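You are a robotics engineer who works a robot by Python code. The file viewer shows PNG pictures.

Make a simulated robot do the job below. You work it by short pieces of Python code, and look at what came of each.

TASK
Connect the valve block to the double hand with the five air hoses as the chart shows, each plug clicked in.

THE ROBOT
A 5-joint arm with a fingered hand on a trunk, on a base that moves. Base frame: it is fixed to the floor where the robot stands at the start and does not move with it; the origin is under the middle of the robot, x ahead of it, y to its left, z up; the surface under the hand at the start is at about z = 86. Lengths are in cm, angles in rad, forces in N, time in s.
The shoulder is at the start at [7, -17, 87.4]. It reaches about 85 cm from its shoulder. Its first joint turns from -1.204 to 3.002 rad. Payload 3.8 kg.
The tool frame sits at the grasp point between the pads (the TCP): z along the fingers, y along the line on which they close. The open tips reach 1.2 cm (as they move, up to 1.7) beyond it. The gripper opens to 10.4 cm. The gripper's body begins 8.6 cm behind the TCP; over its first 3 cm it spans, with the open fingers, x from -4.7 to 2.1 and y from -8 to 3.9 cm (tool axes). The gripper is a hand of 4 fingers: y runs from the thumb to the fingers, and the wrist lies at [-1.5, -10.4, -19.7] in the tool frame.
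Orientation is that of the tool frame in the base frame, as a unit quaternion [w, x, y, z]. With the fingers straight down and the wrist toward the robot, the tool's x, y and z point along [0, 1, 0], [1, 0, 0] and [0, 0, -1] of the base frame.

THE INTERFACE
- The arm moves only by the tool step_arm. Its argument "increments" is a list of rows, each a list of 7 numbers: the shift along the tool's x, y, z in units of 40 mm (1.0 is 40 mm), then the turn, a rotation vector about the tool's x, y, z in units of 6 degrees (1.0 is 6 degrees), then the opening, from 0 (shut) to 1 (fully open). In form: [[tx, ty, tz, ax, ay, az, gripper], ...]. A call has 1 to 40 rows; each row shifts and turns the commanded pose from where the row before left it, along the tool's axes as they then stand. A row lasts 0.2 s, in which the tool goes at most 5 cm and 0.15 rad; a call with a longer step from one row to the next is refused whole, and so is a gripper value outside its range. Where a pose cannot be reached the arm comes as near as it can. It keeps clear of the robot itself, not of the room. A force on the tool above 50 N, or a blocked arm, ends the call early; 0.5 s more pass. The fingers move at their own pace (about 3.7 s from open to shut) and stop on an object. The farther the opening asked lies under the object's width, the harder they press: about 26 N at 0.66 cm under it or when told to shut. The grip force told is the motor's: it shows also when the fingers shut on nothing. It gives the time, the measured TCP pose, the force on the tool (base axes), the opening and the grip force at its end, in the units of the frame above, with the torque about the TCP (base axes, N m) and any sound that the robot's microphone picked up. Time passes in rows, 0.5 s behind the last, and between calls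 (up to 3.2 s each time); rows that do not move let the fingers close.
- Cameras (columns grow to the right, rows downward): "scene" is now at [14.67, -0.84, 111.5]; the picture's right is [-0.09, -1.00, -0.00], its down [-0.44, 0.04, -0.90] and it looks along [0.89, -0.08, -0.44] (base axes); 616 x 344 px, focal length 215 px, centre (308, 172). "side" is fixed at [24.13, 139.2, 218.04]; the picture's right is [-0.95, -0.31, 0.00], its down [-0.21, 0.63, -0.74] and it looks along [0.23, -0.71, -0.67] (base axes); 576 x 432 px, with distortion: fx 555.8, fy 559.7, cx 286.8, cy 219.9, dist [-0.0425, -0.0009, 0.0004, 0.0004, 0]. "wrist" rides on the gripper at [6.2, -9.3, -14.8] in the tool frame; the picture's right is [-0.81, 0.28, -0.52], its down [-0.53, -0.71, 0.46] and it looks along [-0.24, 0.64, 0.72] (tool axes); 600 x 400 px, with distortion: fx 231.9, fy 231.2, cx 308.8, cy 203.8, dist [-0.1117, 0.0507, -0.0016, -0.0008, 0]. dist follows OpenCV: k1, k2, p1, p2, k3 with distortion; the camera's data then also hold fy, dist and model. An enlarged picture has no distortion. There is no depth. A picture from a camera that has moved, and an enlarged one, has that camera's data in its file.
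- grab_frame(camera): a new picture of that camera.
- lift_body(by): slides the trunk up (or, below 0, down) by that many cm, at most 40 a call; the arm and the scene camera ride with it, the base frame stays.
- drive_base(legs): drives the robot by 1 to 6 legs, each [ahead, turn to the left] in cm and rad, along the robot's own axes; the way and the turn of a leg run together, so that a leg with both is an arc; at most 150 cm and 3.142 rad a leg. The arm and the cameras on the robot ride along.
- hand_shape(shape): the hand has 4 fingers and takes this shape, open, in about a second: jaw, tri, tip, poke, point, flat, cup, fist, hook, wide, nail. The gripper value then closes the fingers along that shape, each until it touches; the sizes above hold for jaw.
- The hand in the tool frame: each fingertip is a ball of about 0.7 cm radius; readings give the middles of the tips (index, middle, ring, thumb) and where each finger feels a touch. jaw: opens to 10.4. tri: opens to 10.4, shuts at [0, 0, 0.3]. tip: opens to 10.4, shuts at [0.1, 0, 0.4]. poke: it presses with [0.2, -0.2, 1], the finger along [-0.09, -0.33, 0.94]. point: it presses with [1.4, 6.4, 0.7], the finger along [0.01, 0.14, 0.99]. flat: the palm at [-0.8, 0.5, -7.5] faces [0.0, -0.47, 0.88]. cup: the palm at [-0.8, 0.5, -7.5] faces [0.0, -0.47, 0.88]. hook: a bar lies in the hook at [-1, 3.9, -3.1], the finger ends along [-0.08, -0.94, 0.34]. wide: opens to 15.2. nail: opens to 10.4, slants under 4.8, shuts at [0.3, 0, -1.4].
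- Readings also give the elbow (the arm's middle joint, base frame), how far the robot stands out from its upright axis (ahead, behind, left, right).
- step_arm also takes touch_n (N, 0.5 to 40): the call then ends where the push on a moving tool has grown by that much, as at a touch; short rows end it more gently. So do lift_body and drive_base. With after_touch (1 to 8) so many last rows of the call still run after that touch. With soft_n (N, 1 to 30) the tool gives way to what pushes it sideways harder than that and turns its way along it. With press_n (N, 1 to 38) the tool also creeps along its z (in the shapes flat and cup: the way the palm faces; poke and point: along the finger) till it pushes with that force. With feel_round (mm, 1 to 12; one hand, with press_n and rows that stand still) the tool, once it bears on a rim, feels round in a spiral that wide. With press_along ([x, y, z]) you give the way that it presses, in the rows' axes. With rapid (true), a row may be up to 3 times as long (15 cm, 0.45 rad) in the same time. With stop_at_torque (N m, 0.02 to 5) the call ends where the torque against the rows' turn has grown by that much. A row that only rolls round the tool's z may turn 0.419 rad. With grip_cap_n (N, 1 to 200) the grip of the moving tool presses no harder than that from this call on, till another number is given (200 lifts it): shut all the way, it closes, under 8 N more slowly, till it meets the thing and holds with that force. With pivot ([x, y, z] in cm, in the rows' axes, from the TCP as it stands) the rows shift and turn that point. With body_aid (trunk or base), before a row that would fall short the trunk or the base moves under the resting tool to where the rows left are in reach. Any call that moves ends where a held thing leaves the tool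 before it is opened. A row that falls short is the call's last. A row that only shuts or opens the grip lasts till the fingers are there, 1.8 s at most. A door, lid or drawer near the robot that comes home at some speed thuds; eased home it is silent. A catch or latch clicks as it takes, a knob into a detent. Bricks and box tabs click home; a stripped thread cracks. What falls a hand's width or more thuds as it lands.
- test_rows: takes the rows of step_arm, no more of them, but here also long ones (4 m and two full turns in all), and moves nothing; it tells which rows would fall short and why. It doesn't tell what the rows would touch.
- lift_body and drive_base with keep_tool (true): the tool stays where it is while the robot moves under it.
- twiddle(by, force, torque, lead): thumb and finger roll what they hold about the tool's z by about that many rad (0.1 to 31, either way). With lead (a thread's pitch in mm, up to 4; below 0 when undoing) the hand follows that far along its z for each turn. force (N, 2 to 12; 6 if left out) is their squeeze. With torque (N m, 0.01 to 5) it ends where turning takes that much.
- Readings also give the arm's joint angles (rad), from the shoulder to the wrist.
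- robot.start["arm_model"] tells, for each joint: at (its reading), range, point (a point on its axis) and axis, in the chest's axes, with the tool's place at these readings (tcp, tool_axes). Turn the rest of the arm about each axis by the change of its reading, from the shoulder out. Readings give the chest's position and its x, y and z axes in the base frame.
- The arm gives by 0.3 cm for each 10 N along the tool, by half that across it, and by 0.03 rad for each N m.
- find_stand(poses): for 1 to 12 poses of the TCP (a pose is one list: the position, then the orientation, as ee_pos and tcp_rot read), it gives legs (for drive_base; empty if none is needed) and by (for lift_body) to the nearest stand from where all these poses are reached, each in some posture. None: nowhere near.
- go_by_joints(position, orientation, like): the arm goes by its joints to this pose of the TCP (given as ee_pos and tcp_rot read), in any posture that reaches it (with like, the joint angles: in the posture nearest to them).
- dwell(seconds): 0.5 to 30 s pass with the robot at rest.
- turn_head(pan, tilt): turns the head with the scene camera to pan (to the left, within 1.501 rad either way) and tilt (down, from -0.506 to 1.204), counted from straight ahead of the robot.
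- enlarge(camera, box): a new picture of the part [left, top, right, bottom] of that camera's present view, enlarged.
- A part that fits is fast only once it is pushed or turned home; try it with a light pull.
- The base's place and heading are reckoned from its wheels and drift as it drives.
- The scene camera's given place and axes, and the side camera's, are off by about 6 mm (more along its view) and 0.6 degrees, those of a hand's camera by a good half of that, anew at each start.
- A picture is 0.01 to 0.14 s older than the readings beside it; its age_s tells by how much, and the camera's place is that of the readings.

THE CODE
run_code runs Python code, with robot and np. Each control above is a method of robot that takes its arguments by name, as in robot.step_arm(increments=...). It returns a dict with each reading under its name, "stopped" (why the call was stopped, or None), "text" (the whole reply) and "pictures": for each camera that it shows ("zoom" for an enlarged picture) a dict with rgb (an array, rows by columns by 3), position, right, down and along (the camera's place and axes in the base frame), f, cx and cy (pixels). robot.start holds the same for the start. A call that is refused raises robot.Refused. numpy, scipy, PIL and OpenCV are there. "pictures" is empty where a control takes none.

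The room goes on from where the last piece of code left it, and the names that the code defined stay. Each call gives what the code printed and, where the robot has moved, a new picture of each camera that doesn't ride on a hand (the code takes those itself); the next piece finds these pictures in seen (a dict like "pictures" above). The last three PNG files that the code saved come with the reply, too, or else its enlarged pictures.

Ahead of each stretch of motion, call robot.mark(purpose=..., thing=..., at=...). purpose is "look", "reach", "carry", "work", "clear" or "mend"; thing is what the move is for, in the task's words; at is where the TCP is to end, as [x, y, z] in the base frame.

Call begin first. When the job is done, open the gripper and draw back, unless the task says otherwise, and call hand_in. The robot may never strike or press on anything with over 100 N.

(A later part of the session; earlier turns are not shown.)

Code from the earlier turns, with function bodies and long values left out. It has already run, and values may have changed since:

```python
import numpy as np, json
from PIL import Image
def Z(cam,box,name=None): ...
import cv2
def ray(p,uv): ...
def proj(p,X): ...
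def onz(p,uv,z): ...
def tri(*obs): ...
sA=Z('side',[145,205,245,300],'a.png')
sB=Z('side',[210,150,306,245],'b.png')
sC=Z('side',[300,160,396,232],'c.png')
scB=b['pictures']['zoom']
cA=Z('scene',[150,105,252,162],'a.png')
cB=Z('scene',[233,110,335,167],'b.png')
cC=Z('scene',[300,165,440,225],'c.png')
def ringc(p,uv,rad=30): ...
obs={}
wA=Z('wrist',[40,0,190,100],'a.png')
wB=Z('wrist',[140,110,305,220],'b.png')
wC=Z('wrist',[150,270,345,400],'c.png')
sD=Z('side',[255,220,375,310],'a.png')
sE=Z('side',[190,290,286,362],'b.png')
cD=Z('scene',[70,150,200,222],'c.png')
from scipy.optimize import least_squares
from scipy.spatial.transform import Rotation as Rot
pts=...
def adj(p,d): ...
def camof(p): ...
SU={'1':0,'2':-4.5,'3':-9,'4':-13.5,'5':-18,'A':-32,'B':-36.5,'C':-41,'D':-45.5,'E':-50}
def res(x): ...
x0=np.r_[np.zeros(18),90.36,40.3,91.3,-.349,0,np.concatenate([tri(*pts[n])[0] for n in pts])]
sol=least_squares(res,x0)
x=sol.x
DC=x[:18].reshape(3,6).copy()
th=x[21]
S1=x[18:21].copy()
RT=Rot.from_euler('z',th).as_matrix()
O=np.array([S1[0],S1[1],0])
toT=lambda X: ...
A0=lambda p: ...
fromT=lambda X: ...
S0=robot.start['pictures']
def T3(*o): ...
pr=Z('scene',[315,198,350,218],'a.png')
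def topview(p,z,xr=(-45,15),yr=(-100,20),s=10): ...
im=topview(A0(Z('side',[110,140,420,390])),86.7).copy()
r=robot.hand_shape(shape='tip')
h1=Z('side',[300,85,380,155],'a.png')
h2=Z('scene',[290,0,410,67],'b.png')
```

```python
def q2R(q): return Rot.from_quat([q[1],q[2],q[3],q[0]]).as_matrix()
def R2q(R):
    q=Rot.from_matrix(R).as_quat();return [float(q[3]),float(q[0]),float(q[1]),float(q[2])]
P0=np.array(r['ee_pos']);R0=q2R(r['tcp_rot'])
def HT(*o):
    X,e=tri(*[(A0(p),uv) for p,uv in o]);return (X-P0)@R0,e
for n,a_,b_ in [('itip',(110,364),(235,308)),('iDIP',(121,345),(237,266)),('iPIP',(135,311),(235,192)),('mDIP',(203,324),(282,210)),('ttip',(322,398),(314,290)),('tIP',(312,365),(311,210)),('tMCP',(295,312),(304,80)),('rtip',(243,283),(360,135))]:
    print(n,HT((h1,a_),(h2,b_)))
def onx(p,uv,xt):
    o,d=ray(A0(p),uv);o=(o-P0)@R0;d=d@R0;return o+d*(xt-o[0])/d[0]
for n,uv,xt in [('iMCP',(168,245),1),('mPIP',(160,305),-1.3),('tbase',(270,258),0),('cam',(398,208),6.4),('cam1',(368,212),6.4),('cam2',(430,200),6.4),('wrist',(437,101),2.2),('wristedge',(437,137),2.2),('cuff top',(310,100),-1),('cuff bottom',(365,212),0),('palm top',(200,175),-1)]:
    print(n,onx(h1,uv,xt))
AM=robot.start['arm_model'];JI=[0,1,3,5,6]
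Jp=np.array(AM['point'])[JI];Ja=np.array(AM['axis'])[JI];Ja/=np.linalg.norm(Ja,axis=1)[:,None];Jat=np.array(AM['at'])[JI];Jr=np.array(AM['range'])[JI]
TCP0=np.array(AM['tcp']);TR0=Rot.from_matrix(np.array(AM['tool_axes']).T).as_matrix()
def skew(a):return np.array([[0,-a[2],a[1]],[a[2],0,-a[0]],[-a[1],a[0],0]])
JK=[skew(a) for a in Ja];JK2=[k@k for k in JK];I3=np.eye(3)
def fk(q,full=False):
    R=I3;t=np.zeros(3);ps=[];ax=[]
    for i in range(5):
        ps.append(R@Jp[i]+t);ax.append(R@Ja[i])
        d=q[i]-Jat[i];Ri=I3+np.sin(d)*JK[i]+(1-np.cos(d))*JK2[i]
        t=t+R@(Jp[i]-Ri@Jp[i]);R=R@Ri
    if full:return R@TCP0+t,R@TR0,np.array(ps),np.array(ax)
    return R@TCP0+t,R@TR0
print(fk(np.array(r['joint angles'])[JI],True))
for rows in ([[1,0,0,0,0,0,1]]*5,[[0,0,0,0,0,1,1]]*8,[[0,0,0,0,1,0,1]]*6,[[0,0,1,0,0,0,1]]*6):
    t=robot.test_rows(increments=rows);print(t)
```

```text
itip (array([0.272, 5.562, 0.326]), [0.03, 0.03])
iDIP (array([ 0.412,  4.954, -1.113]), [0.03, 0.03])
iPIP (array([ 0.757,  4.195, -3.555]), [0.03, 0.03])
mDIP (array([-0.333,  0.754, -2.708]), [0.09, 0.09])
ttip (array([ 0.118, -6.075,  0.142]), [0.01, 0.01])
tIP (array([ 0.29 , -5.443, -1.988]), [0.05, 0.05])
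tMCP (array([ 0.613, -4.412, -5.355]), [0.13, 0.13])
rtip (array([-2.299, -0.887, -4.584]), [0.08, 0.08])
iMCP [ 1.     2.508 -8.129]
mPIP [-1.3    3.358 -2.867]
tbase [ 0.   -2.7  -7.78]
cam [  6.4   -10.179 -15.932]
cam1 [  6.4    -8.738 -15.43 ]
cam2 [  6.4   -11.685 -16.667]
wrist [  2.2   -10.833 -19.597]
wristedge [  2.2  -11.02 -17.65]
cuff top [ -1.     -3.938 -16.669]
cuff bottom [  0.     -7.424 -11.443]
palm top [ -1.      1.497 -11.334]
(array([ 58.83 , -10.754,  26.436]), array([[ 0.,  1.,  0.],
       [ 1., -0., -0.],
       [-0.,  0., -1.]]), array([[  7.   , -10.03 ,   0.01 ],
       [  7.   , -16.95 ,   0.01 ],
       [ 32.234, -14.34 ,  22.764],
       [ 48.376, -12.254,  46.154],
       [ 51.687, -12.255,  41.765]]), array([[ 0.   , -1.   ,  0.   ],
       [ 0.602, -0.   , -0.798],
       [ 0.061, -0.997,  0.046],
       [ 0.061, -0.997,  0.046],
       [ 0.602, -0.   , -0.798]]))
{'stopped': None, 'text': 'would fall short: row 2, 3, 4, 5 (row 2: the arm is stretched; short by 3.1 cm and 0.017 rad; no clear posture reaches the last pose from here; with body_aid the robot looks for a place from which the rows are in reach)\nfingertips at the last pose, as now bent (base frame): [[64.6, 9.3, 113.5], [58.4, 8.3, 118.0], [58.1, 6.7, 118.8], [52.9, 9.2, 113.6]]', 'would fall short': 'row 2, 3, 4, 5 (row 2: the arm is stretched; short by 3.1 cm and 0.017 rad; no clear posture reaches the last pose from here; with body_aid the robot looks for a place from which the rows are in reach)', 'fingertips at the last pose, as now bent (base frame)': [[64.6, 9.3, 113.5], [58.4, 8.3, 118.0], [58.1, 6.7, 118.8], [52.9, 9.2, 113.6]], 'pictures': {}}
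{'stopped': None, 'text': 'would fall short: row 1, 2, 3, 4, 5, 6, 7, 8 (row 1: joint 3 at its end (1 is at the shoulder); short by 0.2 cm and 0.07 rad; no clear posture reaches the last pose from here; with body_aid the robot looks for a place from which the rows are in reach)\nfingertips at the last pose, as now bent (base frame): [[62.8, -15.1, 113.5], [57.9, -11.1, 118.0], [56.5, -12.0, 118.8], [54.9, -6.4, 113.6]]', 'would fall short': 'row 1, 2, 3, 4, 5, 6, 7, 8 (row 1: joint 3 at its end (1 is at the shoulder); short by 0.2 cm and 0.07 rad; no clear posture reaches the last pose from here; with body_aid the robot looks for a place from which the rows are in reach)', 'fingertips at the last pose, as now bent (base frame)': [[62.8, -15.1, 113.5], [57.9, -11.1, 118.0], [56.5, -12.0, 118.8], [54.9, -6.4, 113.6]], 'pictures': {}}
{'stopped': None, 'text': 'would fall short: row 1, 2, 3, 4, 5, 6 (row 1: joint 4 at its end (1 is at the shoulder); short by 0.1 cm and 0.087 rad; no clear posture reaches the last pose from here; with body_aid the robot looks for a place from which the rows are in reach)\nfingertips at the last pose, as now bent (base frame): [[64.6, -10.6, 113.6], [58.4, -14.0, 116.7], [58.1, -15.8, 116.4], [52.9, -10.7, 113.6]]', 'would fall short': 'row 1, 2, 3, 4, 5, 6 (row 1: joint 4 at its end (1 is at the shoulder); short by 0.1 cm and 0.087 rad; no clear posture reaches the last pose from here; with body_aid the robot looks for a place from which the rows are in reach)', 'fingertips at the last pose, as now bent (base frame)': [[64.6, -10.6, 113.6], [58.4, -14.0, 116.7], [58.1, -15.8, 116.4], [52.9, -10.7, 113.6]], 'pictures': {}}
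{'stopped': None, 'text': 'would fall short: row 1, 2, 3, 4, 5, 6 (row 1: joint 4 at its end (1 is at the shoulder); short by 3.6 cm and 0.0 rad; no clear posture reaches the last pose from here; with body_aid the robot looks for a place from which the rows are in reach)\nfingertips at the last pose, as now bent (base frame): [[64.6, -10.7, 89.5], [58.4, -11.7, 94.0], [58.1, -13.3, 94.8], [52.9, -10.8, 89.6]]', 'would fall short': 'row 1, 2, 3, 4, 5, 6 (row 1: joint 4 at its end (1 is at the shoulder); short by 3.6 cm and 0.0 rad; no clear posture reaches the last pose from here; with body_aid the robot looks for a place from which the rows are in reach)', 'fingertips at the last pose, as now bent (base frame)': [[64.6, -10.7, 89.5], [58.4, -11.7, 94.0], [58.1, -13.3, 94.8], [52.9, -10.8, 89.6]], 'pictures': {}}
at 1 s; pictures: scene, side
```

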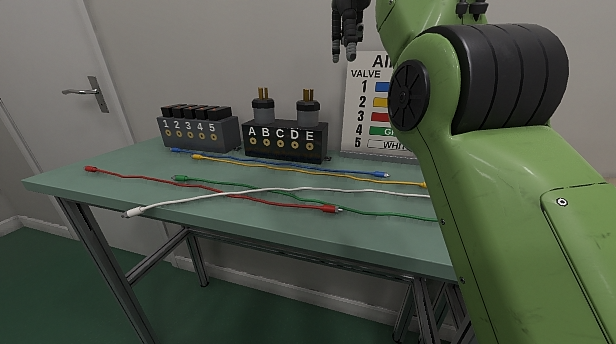

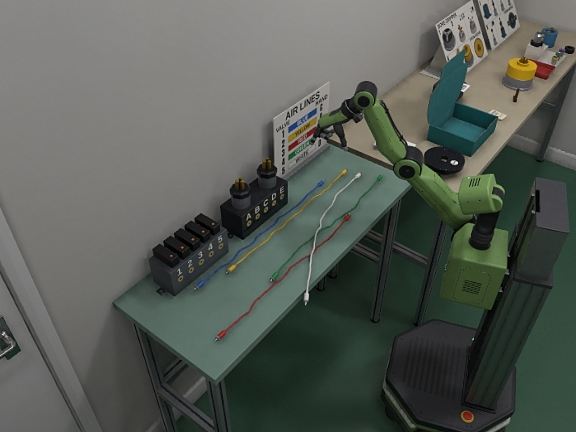

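```python
PIN=np.array([0.1,0,0.35])
ZT=86.2;ZS=91.6
def Rz(a):c,s=np.cos(a),np.sin(a);return np.array([[c,-s,0],[s,c,0],[0,0,1.]])
def wfk(st,q,full=False):
    # st=(x,y,heading,h) of the chest
    Rb=Rz(st[2]);c=np.array([st[0],st[1],st[3]])
    if full:
        p,R,ps,ax=fk(q,True);return Rb@p+c,Rb@R,ps@Rb.T+c,ax@Rb.T
    p,R=fk(q);return Rb@p+c,Rb@R
lo=Jr[:,0]+0.04;hi=Jr[:,1]-0.04;lo[2]=0.25
SEEDS=[np.array(s,float) for s in ([1.0,.1,1.0,-1.3,0],[1.3,-.2,.7,-1.3,1.3],[1.3,.2,.7,-1.3,-1.3],[.4,.6,1.5,-1,0.5],[.4,.6,1.5,-1,-1.5])]
def solve(f,seeds=None,tol=1e-3):
    best=None
    for s in (seeds if seeds is not None else SEEDS):
        so=least_squares(f,np.clip(s,lo+1e-4,hi-1e-4),bounds=(lo,hi),max_nfev=40)
        if best is None or so.cost<best.cost:best=so
        if best.cost<tol:break
    return best.x,best.cost
def ik_pick(st,X,d,seeds=None):
    # closing line level and across the plug; d = way of tool y
    def f(q):
        p,R=wfk(st,q);return np.r_[p+R@PIN-X,20*(R[:,1]-d)]
    return solve(f,seeds)
def ik_ins(st,X,pt,n=np.array([1.,0,0]),seeds=None,pin=PIN):
    def f(q):
        p,R=wfk(st,q);return np.r_[p+R@pin-X,20*(R@pt-n)]
    return solve(f,seeds)
deg=np.degrees;rad=np.radians
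import time;t0=time.time()
for st in [(-60,-5,0,115),(-60,-20,0,115),(-60,-20,.3,115),(-55,-35,.5,115),(-55,-35,.5,125),(-55,-35,.3,125),(-55,-35,.7,125),(-55,-20,.2,125),(-55,-10,0,125),(-55,-10,0,135)]:
    print(st)
    for X,sy in [((-4.5,-4.6),0),((-6.2,-15.8),-4.5),((-21.5,5.3),-9),((-19.5,-22),-13.5),((-32,-22),-18)]:
        q,c=ik_pick(st,np.r_[X,ZT+.75],np.array([1.,0,0]));R=wfk(st,q)[1];al=deg(np.arctan2(R[1,2],R[1,0]))
        a=rad(25);q2,c2=ik_ins(st,np.array([-1.9,sy,ZS]),np.array([np.cos(a),0,np.sin(a)]));R2=wfk(st,q2)[1]
        print('  pick c=%.2f al=%.0f'%(c,al),q,'| ins c=%.2f roll=%.0f'%(c2,deg(np.arctan2(-R2[2,1],-R2[1,1]))),q2)
print(time.time()-t0)
```

```text
(-60, -5, 0, 115)
  pick c=0.00 al=22 [ 0.428 -0.318  1.946 -1.703  0.163] | ins c=1.24 roll=61 [ 0.572 -0.361  1.806 -1.967  2.037]
  pick c=0.00 al=7 [ 0.441 -0.096  2.065 -1.857  0.051] | ins c=2.06 roll=59 [ 0.535 -0.311  1.887 -1.967  2.017]
  pick c=81.51 al=26 [ 0.18  -0.361  2.303 -1.967  0.177] | ins c=0.00 roll=-129 [ 0.629 -0.33   0.292  1.896 -1.501]
  pick c=3.42 al=-3 [ 0.154  0.046  2.473 -1.967 -0.013] | ins c=0.00 roll=-129 [ 0.48  -0.265  0.613  1.716 -1.426]
  pick c=70.56 al=-3 [-0.031  0.045  2.473 -1.967 -0.023] | ins c=0.00 roll=-133 [ 0.425 -0.172  0.735  1.642 -1.372]
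(-60, -20, 0, 115)
  pick c=56.03 al=25 [ 0.633 -0.361  1.53  -1.645  0.311] | ins c=93.57 roll=55 [ 0.854 -0.361  1.284 -1.92   1.995]
  pick c=2.08 al=25 [ 0.416 -0.361  1.94  -1.717  0.191] | ins c=48.82 roll=57 [ 0.772 -0.361  1.453 -1.967  2.008]
  pick c=333.42 al=26 [ 0.384 -0.361  1.909 -1.967  0.31 ] | ins c=18.88 roll=59 [ 0.682 -0.361  1.612 -1.967  2.018]
  pick c=0.78 al=23 [ 0.117 -0.361  2.473 -1.967  0.06 ] | ins c=3.30 roll=61 [ 0.598 -0.361  1.76  -1.967  2.031]
  pick c=52.57 al=20 [-0.066 -0.361  2.473 -1.967 -0.01 ] | ins c=1.34 roll=61 [ 0.539 -0.339  1.871 -1.967  2.032]
(-60, -20, 0.3, 115)
  pick c=0.00 al=33 [ 0.367 -0.264  1.979 -1.55   0.488] | ins c=0.00 roll=69 [ 0.558 -0.34   1.825 -1.874  2.339]
  pick c=0.00 al=17 [ 0.357 -0.05   2.168 -1.823  0.401] | ins c=0.06 roll=64 [ 0.551 -0.264  1.901 -1.967  2.305]
  pick c=89.03 al=32 [ 0.292 -0.361  2.129 -1.876  0.469] | ins c=0.39 roll=-138 [ 0.665 -0.279  0.25   1.895 -1.792]
  pick c=11.15 al=12 [ 0.114 -0.01   2.473 -1.967  0.348] | ins c=0.00 roll=-138 [ 0.538 -0.215  0.5    1.797 -1.728]
  pick c=89.35 al=13 [-0.078 -0.149  2.473 -1.967  0.268] | ins c=0.00 roll=-140 [ 0.398 -0.137  0.768  1.651 -1.671]
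(-55, -35, 0.5, 115)
  pick c=0.21 al=50 [ 0.241 -0.361  1.955 -1.224  0.704] | ins c=3.46 roll=75 [ 0.57  -0.361  1.728 -1.721  2.515]
  pick c=0.00 al=38 [ 0.166 -0.19   2.259 -1.552  0.673] | ins c=0.07 roll=77 [ 0.455 -0.361  1.916 -1.737  2.509]
  pick c=159.52 al=33 [ 0.434 -0.361  1.819 -1.718  0.672] | ins c=0.00 roll=73 [ 0.441 -0.297  2.023 -1.868  2.492]
  pick c=19.45 al=35 [-0.101 -0.305  2.473 -1.618  0.513] | ins c=0.17 roll=68 [ 0.422 -0.222  2.115 -1.967  2.472]
  pick c=96.21 al=25 [-0.097 -0.361  2.473 -1.967  0.418] | ins c=0.00 roll=-139 [ 0.471 -0.244  0.602  1.787 -1.936]
(-55, -35, 0.5, 125)
  pick c=0.00 al=47 [ 0.134 -0.337  1.748 -0.931  0.663] | ins c=1.03 roll=76 [ 0.391 -0.361  1.608 -1.401  2.468]
  pick c=0.00 al=35 [ 0.011 -0.176  2.058 -1.221  0.635] | ins c=0.00 roll=75 [ 0.3   -0.342  1.769 -1.457  2.454]
  pick c=132.66 al=34 [ 0.27  -0.361  1.607 -1.327  0.621] | ins c=0.00 roll=70 [ 0.276 -0.275  1.878 -1.588  2.438]
  pick c=0.04 al=34 [-0.45  -0.361  2.438 -1.173  0.402] | ins c=0.00 roll=65 [ 0.26  -0.199  1.97  -1.714  2.423]
  pick c=39.25 al=27 [-0.57  -0.361  2.473 -1.322  0.347] | ins c=0.00 roll=59 [ 0.249 -0.115  2.046 -1.832  2.406]
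(-55, -35, 0.3, 125)
  pick c=30.55 al=35 [ 0.395 -0.361  1.447 -1.171  0.509] | ins c=56.26 roll=62 [ 0.676 -0.361  1.183 -1.541  2.257]
  pick c=2.02 al=35 [ 0.099 -0.361  1.907 -1.252  0.395] | ins c=30.44 roll=64 [ 0.543 -0.361  1.428 -1.613  2.245]
  pick c=309.87 al=26 [ 0.412 -0.361  1.357 -1.444  0.525] | ins c=12.26 roll=66 [ 0.424 -0.361  1.632 -1.652  2.238]
  pick c=15.33 al=28 [-0.213 -0.361  2.329 -1.498  0.266] | ins c=2.09 roll=68 [ 0.315 -0.361  1.805 -1.664  2.235]
  pick c=74.11 al=23 [-0.391 -0.361  2.473 -1.67   0.213] | ins c=0.00 roll=68 [ 0.243 -0.336  1.935 -1.694  2.231]
(-55, -35, 0.7, 125)
  pick c=0.00 al=46 [ 0.085 -0.087  1.879 -0.98   0.945] | ins c=0.00 roll=72 [ 0.346 -0.18   1.775 -1.49   2.652]
  pick c=0.00 al=32 [-0.05   0.105  2.165 -1.298  0.939] | ins c=0.00 roll=67 [ 0.313 -0.117  1.886 -1.631  2.632]
  pick c=36.77 al=48 [ 0.032 -0.361  1.833 -0.998  0.75 ] | ins c=0.00 roll=61 [ 0.288 -0.046  1.978 -1.767  2.612]
  pick c=0.03 al=40 [-0.593 -0.005  2.473 -0.96   0.944] | ins c=0.00 roll=55 [ 0.267  0.031  2.056 -1.895  2.588]
  pick c=17.97 al=34 [-0.841 -0.361  2.473 -0.823  0.542] | ins c=0.12 roll=49 [ 0.222  0.112  2.13  -1.967  2.574]
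(-55, -20, 0.2, 125)
  pick c=3.10 al=31 [ 0.163 -0.361  1.854 -1.321  0.311] | ins c=13.27 roll=64 [ 0.394 -0.361  1.702 -1.74   2.129]
  pick c=0.00 al=22 [ 0.044 -0.218  2.116 -1.453  0.257] | ins c=1.82 roll=66 [ 0.297 -0.361  1.858 -1.744  2.131]
  pick c=172.88 al=26 [ 0.088 -0.361  1.943 -1.67   0.326] | ins c=0.00 roll=64 [ 0.245 -0.324  1.967 -1.778  2.128]
  pick c=1.13 al=17 [-0.352 -0.217  2.473 -1.452  0.15 ] | ins c=0.00 roll=58 [ 0.255 -0.231  2.024 -1.871  2.113]
  pick c=27.91 al=13 [-0.792 -0.361  2.473 -1.038 -0.032] | ins c=0.00 roll=52 [ 0.263 -0.133  2.068 -1.949  2.092]
(-55, -10, 0, 125)
  pick c=5.26 al=24 [ 0.199 -0.361  1.862 -1.467  0.11 ] | ins c=17.07 roll=60 [ 0.389 -0.361  1.736 -1.852  1.93 ]
  pick c=0.00 al=13 [ 0.107 -0.219  2.081 -1.54   0.029] | ins c=2.19 roll=61 [ 0.315 -0.361  1.864 -1.85   1.94 ]
  pick c=152.58 al=24 [-0.003 -0.361  2.108 -1.801  0.126] | ins c=0.00 roll=59 [ 0.283 -0.32   1.948 -1.871  1.938]
  pick c=0.34 al=5 [-0.246 -0.116  2.473 -1.597 -0.036] | ins c=0.00 roll=53 [ 0.304 -0.224  1.981 -1.933  1.915]
  pick c=23.95 al=-5 [-0.939 -0.361  2.473 -0.713 -0.402] | ins c=0.01 roll=47 [ 0.316 -0.127  2.005 -1.967  1.886]
(-55, -10, 0, 135)
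  pick c=0.69 al=22 [ 0.082 -0.361  1.636 -1.09   0.046] | ins c=7.06 roll=61 [ 0.254 -0.361  1.546 -1.503  1.902]
  pick c=0.00 al=11 [ 0.008 -0.194  1.832 -1.195  0.002] | ins c=0.01 roll=61 [ 0.168 -0.361  1.682 -1.498  1.905]
  pick c=116.05 al=23 [-0.11  -0.361  1.78  -1.354  0.074] | ins c=0.00 roll=57 [ 0.17  -0.285  1.739 -1.558  1.895]
  pick c=0.00 al=4 [-0.39  -0.105  2.216 -1.182 -0.05 ] | ins c=0.00 roll=52 [ 0.177 -0.2    1.78  -1.609  1.882]
  pick c=0.00 al=1 [-0.827 -0.191  2.395 -0.924 -0.176] | ins c=0.00 roll=47 [ 0.184 -0.114  1.808 -1.646  1.866]
3.8603315353393555
at 1 s; pictures: none, as the robot has not moved
```

```python
def bfk(ST,Q):
    N=len(Q);c,s=np.cos(ST[:,2]),np.sin(ST[:,2])
    R=np.zeros((N,3,3));R[:,0,0]=c;R[:,0,1]=-s;R[:,1,0]=s;R[:,1,1]=c;R[:,2,2]=1
    t=ST[:,[0,1,3]].astype(float);ps=[];ax=[]
    for i in range(5):
        ps.append(R@Jp[i]+t);ax.append(R@Ja[i])
        d=(Q[:,i]-Jat[i])[:,None,None];Ri=I3+np.sin(d)*JK[i]+(1-np.cos(d))*JK2[i]
        t=t+np.einsum('nij,nj->ni',R,Jp[i]-Ri@Jp[i]);R=R@Ri
    return R@TCP0+t,R@TR0,np.stack(ps,1),np.stack(ax,1)
def bik(ST,X,vt,vw,Q0,it=22,pin=PIN):
    # pinch point to X, tool vector vt along world vector vw
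    N=len(ST);Q=np.broadcast_to(Q0,(N,5)).copy();vt=np.broadcast_to(vt,(N,3))
    for k in range(it+1):
        p,R,ps,ax=bfk(ST,Q);P=p+R@pin;v=np.einsum('nij,nj->ni',R,vt)
        e=np.c_[X-P,20*(vw-v)]
        if k==it:break
        J=np.concatenate([np.cross(ax,P[:,None]-ps),20*np.cross(ax,v[:,None])],2)
        lam=30 if k<5 else (2 if k<10 else .05)
        dq=np.linalg.solve(J@J.transpose(0,2,1)+lam*np.eye(5),(J@e[...,None]))[...,0]
        dq*=np.minimum(1,.5/np.abs(dq).max(1,keepdims=True).clip(1e-9))
        Q=np.clip(Q+dq,lo,hi)
    return Q,np.linalg.norm(e,axis=1),p,R,ps
def handsph(g=2.4):
    y=g/2+.7
    L=[]
    def cap(a,b,ra,rb,n):
        for t in np.linspace(0,1,n):L.append(np.r_[(1-t)*np.array(a)+t*np.array(b),(1-t)*ra+t*rb])
    k=(y-1.4)/4.4
    DIP=(.35,2.1+3*k,-1.05);PIP=(.7,2.9+1.4*k,-3.5)
    cap((.1,y,.35),DIP,.7,.8,3);cap(DIP,PIP,.8,.9,3);cap(PIP,(1.1,2.6,-8.2),.9,1.3,4)
    IP=(.1,-2.3-3.2*k,-1.8);MC=(.3,-2.7-1.7*k,-5.3)
    cap((0,-y,.3),IP,.75,1.,3);cap(IP,MC,1.,1.3,4);cap(MC,(0,-2.9,-8.5),1.4,2,3)
    cap((-1.3,3.3,-3.6),(-1.1,.9,-2.9),.9,.85,3);cap((-3.6,2.8,-4.2),(-3,.5,-3.4),.95,.9,3)
    cap((-3.6,2.8,-4.2),(-3.5,2.2,-8.8),.95,1.2,3);cap((-1.3,3.3,-3.6),(-1.2,2.7,-8.2),.9,1.3,3)
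    cap((0,0,-10.8),(-.3,-4.5,-13),2.2,2.4,3);cap((-2.6,0,-10.8),(-2.4,-4.5,-13),2.2,2.4,3)
    cap((-1.5,-6.3,-14.2),(-1.5,-10.4,-19.7),3.8,4.8,3)
    L.append(np.array([6.5,-10.1,-15.8,2.2]))
    return np.array(L)
HS=handsph()
BOX=np.array([[-30,14,-94,17,83,ZT],[0,10,-21.5,3.4,80,96.6],[1,9,-19.7,1.7,80,100],[0,10,-53.4,-28.6,80,96.6],[1.3,8.5,-38,-30.5,80,103.8],[1.3,8.5,-51.5,-44,80,103.8],[3.3,6.5,-36,-32.5,80,107],[3.3,6.5,-49.5,-46,80,107],[7.9,14,-86,-57,80,88.5],[9,14,-86,-57,80,120],[14,30,-300,100,0,300],[-60,14,-250,-97,0,88]])
def bdist(P,boxes=None):
    B=BOX if boxes is None else boxes
    d=np.maximum(B[:,0::2]-P[...,None,:],P[...,None,:]-B[:,1::2])
    return (np.linalg.norm(np.maximum(d,0),axis=-1)+np.minimum(d.max(-1),0))
def clear(p,R,ps,H=None,boxes=None):
    H=HS if H is None else H
    P=p[:,None]+np.einsum('nij,kj->nki',R,H[:,:3])
    d=bdist(P,boxes).min(-1)-H[:,3]
    near=H[:,2]>-2.2; mid=(H[:,2]<=-2.2)&(H[:,2]>-9)
    A=np.stack([ps[:,2]+(ps[:,3]-ps[:,2])*t for t in(0,.25,.5,.75,1)]+[ps[:,1]+(ps[:,2]-ps[:,1])*t for t in(0,.33,.66)],1)
    da=bdist(A,boxes).min(-1)-np.array([6,5.5,5,4.8,4.8,8,7,6.5])
    return d[:,near].min(1),d[:,mid].min(1),np.minimum(d[:,~near&~mid].min(1),da.min(1))
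G=np.array([(x_,y_,t_,h_) for x_ in(-76,-69,-62,-55) for y_ in range(-90,21,10) for t_ in np.arange(-.6,1.41,.2) for h_ in (106,114,122,130,138)],float)
def task(ST,X,yaw,sy):
    # yaw: way that the plug points in the table frame; index goes to the wall's side
    pd=np.array([np.cos(yaw),np.sin(yaw),0]);left=pd[1]>0
    d=np.cross(pd,[0,0,1.])*(1 if left else -1)
    Q,e,p,R,ps=bik(ST,np.r_[X,ZT+.75],np.array([0,1.,0]),d,np.array([.5,.3,1.5,-1.3,0]))
    pt=np.einsum('nij,i->nj',R,pd);al=deg(np.arctan2(pt[:,2],np.abs(pt[:,0])));c1=clear(p,R,ps)
    Q2,e2,p2,R2,ps2=bik(ST,np.array([-1.9,sy,ZS]),pt,np.array([1.,0,0]),np.array([.6,.2,1.3,-1.3,1.6 if left else -1.2]))
    roll=deg(np.arctan2(-R2[:,2,1],-R2[:,1,1]*(1 if left else -1)));c2=clear(p2,R2,ps2)
    Q3,e3,*_=bik(ST,np.array([-6,sy,ZS]),pt,np.array([1.,0,0]),Q2,it=14)
    return dict(ok=(e<.05)&(e2<.05)&(e3<.05),okp=e<.05,al=al,roll=roll,Q=Q,Q2=Q2,c1=c1,c2=c2)
t0=time.time()
TL={n:task(G,X,rad(yw),SU[n]) for n,X,yw in [('1',(-4.8,-4.6),95),('2',(-6.2,-15.8),90),('3',(-21.5,5.3),90),('4',(-19.5,-22),97),('5',(-32,-22),120)]}
print(time.time()-t0,len(G))
good={}
for n,t in TL.items():
    g=t['ok']&(t['al']>10)&(t['al']<36)&(t['roll']<65)&(t['roll']>-15)&(t['c1'][2]>1.5)&(t['c2'][2]>1.5);good[n]=g
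    print(n,t['ok'].sum(),g.sum(),t['roll'][g].min() if g.any() else None)
cnt=sum(g.astype(int) for g in good.values())
for i in np.argsort(-cnt)[:25]:print(G[i],cnt[i],[(n,int(t['al'][i]),int(t['roll'][i])) if t['ok'][i] else None for n,t in TL.items()])
```

```text
3.3821427822113037 2640
1 137 64 31.211176491036614
2 114 48 22.433846828210942
3 104 53 2.1421127310792936
4 121 67 7.766355121237938
5 80 56 -1.7059405974573625
[-62.  -30.    0.8 138. ] 4 [('1', 24, 52), ('2', 17, 41), None, ('4', 25, 37), ('5', 11, 22)]
[-69. -40.   1. 138.] 4 [('1', 22, 45), ('2', 14, 34), None, ('4', 24, 32), ('5', 14, 20)]
[-69.  -40.    0.8 138. ] 4 [('1', 28, 61), ('2', 23, 51), None, ('4', 22, 42), ('5', 12, 31)]
[-69.  -40.    0.8 130. ] 4 [('1', 27, 60), ('2', 20, 48), None, ('4', 18, 38), ('5', 12, 30)]
[-62.  -30.    0.6 138. ] 3 [('1', 27, 64), ('2', 21, 54), None, ('4', 18, 42), ('5', 7, 31)]
[-55.  -20.    0.4 138. ] 3 [('1', 23, 63), ('2', 16, 53), None, ('4', 11, 41), None]
[-62. -30.   1. 138.] 3 [('1', 18, 34), ('2', 10, 22), None, None, ('5', 30, 23)]
[-55.  -20.    0.6 138. ] 3 [('1', 22, 54), ('2', 15, 44), None, ('4', 18, 35), None]
[-69.  -30.    0.6 130. ] 3 [('1', 22, 54), ('2', 14, 44), None, ('4', 10, 35), None]
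[-69.  -30.    0.6 138. ] 3 [('1', 22, 54), ('2', 16, 46), None, ('4', 12, 36), ('5', 4, 29)]
[-69.  -40.    0.6 130. ] 3 [('1', 32, 74), ('2', 27, 64), None, ('4', 23, 52), ('5', 15, 42)]
[-69.  -30.    0.8 138. ] 3 [('1', 17, 41), ('2', 10, 33), None, ('4', 10, 25), ('5', 5, 19)]
[-69.  -40.    0.6 138. ] 3 [None, ('2', 28, 63), None, ('4', 23, 52), ('5', 13, 41)]
[-62.  -40.    0.8 130. ] 3 [('1', 34, 78), ('2', 28, 63), None, ('4', 29, 53), ('5', 18, 37)]
[-69.  -30.    0.4 138. ] 3 [('1', 26, 63), ('2', 21, 56), None, ('4', 15, 46), ('5', 4, 38)]
[-69.  -40.    0.6 122. ] 3 [('1', 33, 76), ('2', 27, 64), None, ('4', 23, 52), ('5', 17, 44)]
[-69. -50.   1. 130.] 3 [None, ('2', 24, 52), None, ('4', 27, 45), ('5', 19, 33)]
[-69. -50.   1. 122.] 3 [('1', 29, 62), ('2', 20, 47), None, ('4', 20, 38), None]
[-76.  -30.    0.4 114. ] 3 [('1', 24, 56), ('2', 18, 49), None, ('4', 11, 41), None]
[-69.  -30.    0.4 122. ] 2 [('1', 28, 68), ('2', 21, 58), None, ('4', 16, 46), None]
[-69.  -30.    0.4 130. ] 2 [('1', 27, 66), ('2', 21, 57), None, ('4', 15, 46), ('5', 6, 38)]
[-62.  -40.    1.2 138. ] 2 [('1', 24, 37), ('2', 15, 22), None, None, None]
[-62. -40.   1. 130.] 2 [('1', 27, 55), ('2', 17, 38), None, None, None]
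[-69.  -20.    0.2 122. ] 2 [('1', 24, 62), ('2', 16, 53), None, None, None]
[-62.  -40.    0.8 138. ] 2 [('1', 35, 79), ('2', 31, 68), None, ('4', 31, 57), ('5', 17, 37)]
at 1 s; pictures: none, as the robot has not moved
```

```python
TRr={n:task(G,X,rad(yw),SU[n]) for n,X,yw in [('A',(-6.2,-66),-90),('B',(-19.5,-75),-88),('C',(-3.5,-62),-90),('D',(-12,-75),-88),('E',(-22,-60),-85)]}
goodR={}
for n,t in TRr.items():
    g=t['ok']&(t['al']>32)&(t['al']<50)&(t['roll']<70)&(t['roll']>-15)&(t['c1'][2]>1.5)&(t['c2'][2]>1.5);goodR[n]=g
    print(n,t['ok'].sum(),g.sum(),t['roll'][g].min() if g.any() else None)
    for i in np.nonzero(g)[0][np.argsort(t['roll'][g])[:5]]:print('   ',G[i],int(t['al'][i]),int(t['roll'][i]),t['Q'][i],t['Q2'][i])
cnt=sum(g.astype(int) for g in goodR.values())
for i in np.argsort(-cnt)[:25]:print(G[i],cnt[i],[(n,int(t['al'][i]),int(t['roll'][i])) if t['ok'][i] else None for n,t in TRr.items()])
```

```text
A 444 143 24.060894002489192
    [-62.  -40.    0.4 122. ] 33 24 [-0.042  0.773  2.085 -1.66   0.393] [ 0.523 -0.085  1.829 -1.814 -1.451]
    [-69.  -80.    1.4 130. ] 45 27 [-0.079  0.864  1.481 -1.913  0.951] [ 0.685  0.557  0.917 -1.115 -0.867]
    [-62.  -30.    0.2 122. ] 35 27 [ 0.092  0.692  1.925 -1.474  0.12 ] [ 0.503 -0.135  1.847 -1.82  -1.679]
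    [-76.  -60.    0.8 114. ] 32 28 [ 0.351  0.827  1.759 -1.886  0.397] [ 1.116  0.198  0.917 -1.549 -1.239]
    [-55. -50.   1. 130.] 44 28 [-0.832  1.023  2.189 -1.855  1.348] [-0.006  0.395  2.136 -1.588 -0.889]
B 285 106 20.9379340114868
    [-62.  -40.    0.2 122. ] 37 20 [-0.429  1.005  2.364 -1.542  0.575] [ 0.493 -0.235  1.818 -1.726 -1.648]
    [-69.  -50.    0.4 122. ] 32 22 [-0.241  0.839  2.307 -1.716  0.531] [ 0.737 -0.106  1.411 -1.605 -1.414]
    [-69.  -40.    0.2 114. ] 43 24 [ 0.011  0.834  2.292 -1.772  0.128] [ 0.747 -0.192  1.638 -1.724 -1.696]
    [-69.  -40.    0.2 122. ] 37 24 [-0.133  0.795  2.159 -1.523  0.264] [ 0.679 -0.178  1.487 -1.599 -1.644]
    [-76.  -50.    0.4 114. ] 37 25 [ 0.138  0.78   2.188 -1.887  0.206] [ 1.004 -0.06   1.143 -1.558 -1.484]
C 484 88 41.38396335916749
    [-76.  -80.    1.4 130. ] 37 41 [ 0.203  0.888  1.048 -1.564  0.841] [ 0.965  0.671  0.372 -1.088 -1.101]
    [-62. -20.   0. 122.] 32 41 [ 0.389  0.462  1.631 -1.326 -0.214] [ 0.569 -0.     1.74  -1.869 -1.933]
    [-55.    0.   -0.6 122. ] 35 43 [ 0.858  0.045  0.89  -0.884 -0.835] [ 0.699 -0.266  1.42  -1.692 -2.456]
    [-55.    0.   -0.6 130. ] 35 44 [ 0.904  0.042  0.517 -0.56  -0.834] [ 0.609 -0.249  1.287 -1.472 -2.482]
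    [-62.  -10.   -0.2 130. ] 32 44 [ 0.592  0.308  1.059 -0.875 -0.461] [ 0.567 -0.04   1.416 -1.541 -2.132]
D 429 150 27.683727229807875
    [-55.  -30.   -0.2 122. ] 37 27 [ 0.095  0.453  2.051 -1.361 -0.318] [ 0.404 -0.34   1.956 -1.886 -2.077]
    [-55.  -30.   -0.2 130. ] 34 27 [ 0.025  0.409  1.861 -1.124 -0.283] [ 0.311 -0.312  1.798 -1.688 -2.065]
    [-62.  -50.    0.4 122. ] 32 28 [-0.224  0.831  2.291 -1.712  0.516] [ 0.512 -0.025  1.861 -1.872 -1.48 ]
    [-62.  -30.   -0.2 122. ] 34 28 [ 0.312  0.337  1.806 -1.337 -0.41 ] [ 0.613 -0.308  1.602 -1.779 -1.978]
    [-69.  -50.    0.4 122. ] 32 31 [-0.002  0.741  2.057 -1.635  0.338] [ 0.681  0.024  1.537 -1.745 -1.508]
E 303 73 37.160222587978105
    [-55.  -20.   -0.4 130. ] 32 37 [-0.143  0.168  2.12  -1.158 -0.584] [ 0.464 -0.236  1.578 -1.654 -2.253]
    [-55.  -20.   -0.4 122. ] 34 37 [-0.041  0.184  2.319 -1.441 -0.604] [ 0.559 -0.253  1.717 -1.863 -2.251]
    [-62.  -10.   -0.6 122. ] 37 43 [ 0.33  -0.005  1.817 -1.26  -0.915] [ 0.872 -0.303  1.053 -1.473 -2.42 ]
    [-69.  -20.   -0.2 114. ] 34 43 [ 0.354  0.294  2.117 -1.67  -0.478] [ 0.96  -0.075  1.244 -1.74  -2.116]
    [-62.  -10.   -0.6 114. ] 37 44 [ 0.463 -0.005  1.935 -1.512 -0.914] [ 0.982 -0.316  1.128 -1.651 -2.385]
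[-62. -10.   0. 138.] 5 [('A', 37, 44), ('B', 44, 52), ('C', 34, 52), ('D', 46, 63), ('E', 34, 61)]
[-69.  -20.    0.2 130. ] 5 [('A', 37, 41), ('B', 44, 48), ('C', 32, 49), ('D', 45, 59), ('E', 34, 59)]
[-62. -20.   0. 122.] 5 [('A', 37, 32), ('B', 49, 42), ('C', 32, 41), ('D', 49, 56), ('E', 39, 55)]
[-55.  -10.   -0.2 138. ] 5 [('A', 37, 38), ('B', 46, 49), ('C', 33, 46), ('D', 47, 60), ('E', 36, 57)]
[-76.  -20.    0.4 130. ] 5 [('A', 40, 50), ('B', 47, 57), ('C', 36, 58), ('D', 48, 68), ('E', 39, 68)]
[-62.  -10.   -0.2 138. ] 4 [('A', 34, 37), ('B', 47, 49), ('C', 30, 43), ('D', 46, 58), ('E', 37, 56)]
[-62.  -10.   -0.2 130. ] 4 [('A', 37, 37), ('B', 51, 51), ('C', 32, 44), ('D', 49, 61), ('E', 41, 59)]
[-76.  -30.    0.4 130. ] 4 [('A', 33, 39), ('B', 43, 45), ('C', 29, 47), ('D', 43, 55), ('E', 32, 56)]
[-69.  -30.    0.2 122. ] 4 [('A', 32, 30), ('B', 47, 37), ('C', 26, 38), ('D', 45, 48), ('E', 32, 49)]
[-69.  -10.   -0.2 130. ] 4 [('A', 32, 36), ('B', 49, 49), None, ('D', 45, 56), ('E', 40, 56)]
[-69. -20.   0. 122.] 4 [('A', 33, 33), ('B', 49, 43), ('C', 28, 40), ('D', 47, 53), ('E', 38, 53)]
[-69. -10.   0. 130.] 4 [('A', 38, 44), ('B', 50, 56), ('C', 34, 51), ('D', 49, 65), ('E', 41, 64)]
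[-69.  -10.    0.2 138. ] 4 [('A', 39, 51), ('B', 44, 58), ('C', 35, 58), None, ('E', 34, 65)]
[-62.  -10.    0.2 138. ] 4 [('A', 40, 51), ('B', 37, 56), ('C', 37, 60), ('D', 44, 68), ('E', 16, 62)]
[-69. -60.   1. 130.] 4 [('A', 38, 33), ('B', 42, 37), ('C', 33, 46), ('D', 49, 49), None]
[-62. -10.   0. 130.] 4 [('A', 42, 46), ('B', 48, 55), ('C', 37, 55), ('D', 50, 68), ('E', 38, 65)]
[-62. -20.   0. 130.] 4 [('A', 33, 32), ('B', 42, 40), ('C', 29, 40), ('D', 44, 51), ('E', 32, 51)]
[-55. -10.   0. 138.] 4 [('A', 38, 45), ('B', 39, 50), ('C', 35, 54), ('D', 45, 63), ('E', 26, 59)]
[-76.  -20.    0.2 130. ] 4 [('A', 33, 41), ('B', 45, 49), ('C', 28, 47), ('D', 44, 57), ('E', 36, 57)]
[-76. -50.   1. 138.] 4 [('A', 39, 45), ('B', 39, 50), ('C', 35, 56), ('D', 45, 61), ('E', 21, 64)]
[-76.  -30.    0.4 114. ] 3 [('A', 43, 41), ('B', 68, 61), ('C', 36, 49), ('D', 59, 68), ('E', 48, 66)]
[-76.  -40.    0.8 138. ] 3 [('A', 36, 46), None, ('C', 32, 55), ('D', 40, 60), ('E', 19, 62)]
[-76. -10.   0. 122.] 3 [('A', 34, 43), ('B', 54, 58), None, ('D', 49, 64), ('E', 46, 66)]
[-69.  -60.    1.2 138. ] 3 [('A', 43, 41), None, ('C', 39, 56), ('D', 47, 59), None]
[-69. -50.   1. 138.] 3 [('A', 39, 43), None, ('C', 35, 55), ('D', 40, 60), None]
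at 1 s; pictures: none, as the robot has not moved
```

```python
for bx,by in [(-66,-42),(-64,-38),(-62,-36),(-66,-36),(-68,-40)]:
    print(bx,by)
    ST=np.array([(bx,by,t_,127.4) for t_ in np.arange(-.4,1.41,.1)])
    for n,X,yw in [('1',(-4.8,-4.6),95),('2',(-7,-15.8),90),('3',(-21.5,5.3),90),('4',(-19.5,-22),97),('5',(-32,-22),120),('A',(-6.2,-62),-90),('B',(-19.5,-72),-88),('C',(-5,-57),-90),('D',(-12,-75),-88),('E',(-22,-60),-85)]:
        t=task(ST,X,rad(yw),SU[n])
        print('  ',n,[(round(float(ST[i,2]),1),int(t['al'][i]),int(t['roll'][i]) if t['ok'][i] else None) for i in range(len(ST)) if t['okp'][i]][::2])
```

```text
-66 -42
   1 [(0.4, 40, None), (0.6, 37, 86), (0.8, 32, 71), (1.0, 23, 48), (1.2, 8, 25), (1.4, -9, None)]
   2 [(0.3, 39, None), (0.5, 35, 81), (0.7, 30, 68), (0.9, 20, 47), (1.1, 4, None), (1.3, -15, None)]
   3 [(0.8, 74, None)]
   4 [(0.4, 31, 72), (0.6, 28, 61), (0.8, 24, 47), (1.0, 17, None), (1.2, 0, None)]
   5 [(0.7, 18, 43), (0.9, 16, None)]
   A [(-0.4, -6, None), (-0.2, 0, None), (-0.0, 5, None), (0.2, 12, 23), (0.4, 21, 27), (0.6, 31, 33), (0.8, 45, 42), (1.0, 61, 53), (1.2, 76, None), (1.4, 89, 128)]
   B [(-0.4, 9, None), (-0.2, 15, None), (-0.0, 21, None), (0.2, 26, 22), (0.4, 31, 29), (0.6, 41, 37)]
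   C [(-0.3, -8, None), (-0.1, -3, None), (0.1, 2, 29), (0.3, 10, 33), (0.5, 19, 40), (0.7, 31, 50), (0.9, 46, 63), (1.1, 63, 83), (1.3, 79, 119)]
   D [(-0.4, 10, None), (-0.2, 16, None), (-0.0, 23, 24), (0.2, 30, 31), (0.4, 37, 39), (0.6, 47, 50), (0.8, 60, 64)]
   E [(-0.3, -1, None), (-0.1, 4, 28), (0.1, 9, 32), (0.3, 14, 39), (0.5, 18, None), (0.7, 23, None)]
-64 -38
   1 [(0.4, 38, None), (0.6, 35, 81), (0.8, 29, 65), (1.0, 19, 41), (1.2, 4, None), (1.4, -15, None)]
   2 [(0.3, 36, None), (0.5, 32, 76), (0.7, 26, 61), (0.9, 16, 40), (1.1, 0, None), (1.3, -21, None)]
   3 [(0.8, 69, None)]
   4 [(0.4, 28, 66), (0.6, 25, 55), (0.8, 21, 41), (1.0, 16, None), (1.2, -1, None)]
   5 [(0.7, 16, None)]
   A [(-0.4, -1, None), (-0.2, 3, None), (-0.0, 10, None), (0.2, 17, 23), (0.4, 26, 28), (0.6, 36, 36), (0.8, 50, 46), (1.0, 65, None), (1.2, 79, None), (1.4, 89, 135)]
   B [(-0.4, 15, None), (-0.2, 21, None), (-0.0, 26, None), (0.2, 30, 25), (0.4, 34, 32)]
   C [(-0.4, -7, None), (-0.2, -1, None), (-0.0, 4, 26), (0.2, 11, 31), (0.4, 19, 38), (0.6, 30, 48), (0.8, 44, 61), (1.0, 60, 78), (1.2, 75, 106), (1.4, 88, 149)]
   D [(-0.4, 15, None), (-0.2, 22, None), (-0.0, 28, 27), (0.2, 34, 35), (0.4, 40, 44), (0.6, 52, 56)]
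   E [(-0.4, 1, None), (-0.2, 7, 26), (-0.0, 12, 31), (0.2, 16, 38), (0.4, 19, None)]
-62 -36
   1 [(0.4, 38, None), (0.6, 34, 81), (0.8, 29, 65), (1.0, 19, 40), (1.2, 2, None), (1.4, -17, None)]
   2 [(0.3, 35, None), (0.5, 31, 75), (0.7, 25, 60), (0.9, 15, 38), (1.1, -1, None)]
   3 [(0.8, 67, None)]
   4 [(0.4, 27, 65), (0.6, 24, 54), (0.8, 22, 40), (1.2, 6, None)]
   5 []
   A [(-0.4, 0, None), (-0.2, 6, None), (-0.0, 13, None), (0.2, 20, 22), (0.4, 28, 29), (0.6, 39, 37), (0.8, 53, 47), (1.0, 67, None), (1.2, 79, None), (1.4, 89, 134)]
   B [(-0.4, 19, None), (-0.2, 24, None), (-0.0, 29, None), (0.2, 31, 26)]
   C [(-0.4, -5, None), (-0.2, 0, None), (-0.0, 6, 26), (0.2, 14, None), (0.4, 22, None), (0.6, 32, 51), (0.8, 46, 64), (1.0, 62, 80), (1.2, 76, None)]
   D [(-0.4, 19, None), (-0.2, 25, None), (-0.0, 31, 28), (0.2, 36, 37), (0.4, 42, 47), (0.6, 54, 59)]
   E [(-0.4, 5, None), (-0.2, 11, 25), (-0.0, 15, 32), (0.2, 18, None)]
-66 -36
   1 [(0.4, 35, None), (0.6, 31, 72), (0.8, 24, 55), (1.0, 14, 34), (1.2, -1, None), (1.4, -19, None)]
   2 [(0.3, 33, None), (0.5, 28, 68), (0.7, 21, 52), (0.9, 10, None), (1.1, -6, None), (1.3, -26, None)]
   3 [(0.7, 62, None), (0.9, 78, None)]
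   4 [(0.3, 26, 65), (0.5, 23, 54), (0.7, 18, 41), (0.9, 11, None), (1.1, -1, None)]
   5 [(0.6, 13, None)]
   A [(-0.4, 0, None), (-0.2, 5, None), (-0.0, 12, None), (0.2, 19, 25), (0.4, 28, 31), (0.6, 39, 40), (0.8, 53, 51), (1.0, 68, None), (1.2, 81, None), (1.4, 88, 145)]
   B [(-0.4, 16, None), (-0.2, 23, None), (-0.0, 28, 21), (0.2, 33, 28), (0.4, 37, 36)]
   C [(-0.4, -5, None), (-0.2, 0, None), (-0.0, 6, 28), (0.2, 13, 33), (0.4, 22, 41), (0.6, 33, 51), (0.8, 46, 65), (1.0, 62, 84), (1.2, 77, 115), (1.4, 89, 158)]
   D [(-0.4, 17, None), (-0.2, 23, None), (-0.0, 30, 29), (0.2, 36, 38), (0.4, 42, 48), (0.6, 54, 61)]
   E [(-0.4, 3, None), (-0.2, 9, 28), (-0.0, 15, 32), (0.2, 20, 40), (0.4, 23, 50), (0.6, 28, 63)]
-68 -40
   1 [(0.4, 37, None), (0.6, 33, 77), (0.8, 27, 61), (1.0, 18, 40), (1.2, 3, 24), (1.4, -13, None)]
   2 [(0.3, 35, None), (0.5, 31, 73), (0.7, 25, 58), (0.9, 15, 39), (1.1, 0, None), (1.3, -20, None)]
   3 [(0.7, 66, None), (0.9, 83, None)]
   4 [(0.4, 28, 65), (0.6, 24, 54), (0.8, 18, 39), (1.0, 8, None), (1.2, -8, None)]
   5 [(0.6, 16, 43), (0.8, 13, None), (1.0, 11, None)]
   A [(-0.4, -3, None), (-0.2, 1, None), (-0.0, 7, None), (0.2, 14, 25), (0.4, 23, 29), (0.6, 34, 36), (0.8, 48, 46), (1.0, 63, 59), (1.2, 78, None), (1.4, 89, 138)]
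   B [(-0.4, 10, None), (-0.2, 17, None), (-0.0, 23, None), (0.2, 29, 25), (0.4, 35, 32), (0.6, 45, 41)]
   C [(-0.4, -8, None), (-0.2, -4, None), (-0.0, 1, None), (0.2, 8, 31), (0.4, 17, 38), (0.6, 27, 47), (0.8, 41, 60), (1.0, 57, 77), (1.2, 74, 107), (1.4, 88, 152)]
   D [(-0.4, 11, None), (-0.2, 18, None), (-0.0, 25, 26), (0.2, 31, 33), (0.4, 39, 42), (0.6, 49, 54), (0.8, 62, 69)]
   E [(-0.4, -2, None), (-0.2, 3, None), (-0.0, 9, 31), (0.2, 15, 37), (0.4, 20, 46), (0.6, 26, 57), (0.8, 36, 72)]
at 1 s; pictures: none, as the robot has not moved
```

```python
W=dict(O=O.copy(),th=float(th))   # table frame in the (drifting) base frame
def toT(X): return (np.array(X,float)-W['O'])@Rz(W['th'])
def fromT(X): return np.array(X,float)@Rz(W['th']).T+W['O']
def stand(r):
    c=toT(r['chest position']);ax=np.array(r['chest axes'])[0]
    return np.array([c[0],c[1],np.arctan2(ax[1],ax[0])-W['th'],c[2]])
def pose(r): return toT(r['ee_pos']),Rz(W['th']).T@q2R(r['tcp_rot'])
def qof(r): return np.array(r['joint angles'])[JI]
def simlegs(s,legs):
    x,y,t=s[:3]
    for L,a in legs:
        ch=L*np.sinc(a/2/np.pi);x+=ch*np.cos(t+a/2);y+=ch*np.sin(t+a/2);t+=a
    return np.array([x,y,t])
def mark(p,t,X): robot.mark(purpose=p,thing=t,at=[round(float(v),1) for v in fromT(X)])
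s0=stand(r);goal=np.array([-67,-43,.95])
so=least_squares(lambda v:simlegs(s0,[[1.5,v[0]],[v[1],0],[5,v[2]]])-goal,[1,20,-.5]).x
legs=[[1.5,float(so[0])],[float(so[1]),0],[5,float(so[2])]];print(s0,legs)
mark('reach','blue air hose plug',wfk(np.r_[goal,127.4],qof(r))[0])
r=robot.lift_body(by=40);print(r['stopped'])
r=robot.drive_base(legs=legs);print(r['stopped'])
r=robot.turn_head(pan=-.8,tilt=.85);print(r['text']);print(stand(r),pose(r),wfk(stand(r),qof(r)))
```

```text
[-71.263 -68.976   0.347  87.37 ] [[1.5, 1.1402657262932903], [20.28332797617576, 0], [5, -0.5371306927748765]]
None
None
clock: 13.7
ee_pos: [68.44, 47.03, 153.71]
tcp_rot: [0.0, 0.475, 0.88, 0.0]
force: [0.6, -0.6, 0.1]
wrist_torque: [-0.02, 0.01, 0.03]
finger_gap: 10.34
gripper_force: 0.1
shape: tip
fingertips: [[0.1, 5.79, 0.23], [-0.93, -0.42, -4.71], [-2.52, -0.64, -5.55], [-0.04, -5.97, 0.2]]
joint angles: [2.211, -0.075, 0.0, 0.436, 0.0, -2.002, 0.075]
elbow: [48.48, 29.45, 149.87]
trunk travel left (down, up): [-72.6, 21.4]
robot x, y, heading: [13.42, 23.79, 0.584]
stands out: [65.6, 27.2, 30.9, 30.9]
chest position: [13.41, 23.79, 127.38]
chest axes: [[0.8359, 0.5489, -0.0001], [-0.5489, 0.8359, 0.0001], [0.0001, -0.0001, 1.0]]
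head pan, tilt: [-0.799, 0.85]
[-66.715 -42.11    0.928 127.38 ] (array([-22.863,  -1.547, 153.71 ]), array([[-0.8,  0.6,  0. ],
       [ 0.6,  0.8,  0. ],
       [ 0. ,  0. , -1. ]])) (array([-22.752,  -1.559, 153.757]), array([[-0.8  ,  0.599, -0.001],
       [ 0.599,  0.8  , -0.   ],
       [ 0.   , -0.001, -1.   ]]))
at 14 s; pictures: scene, side
```

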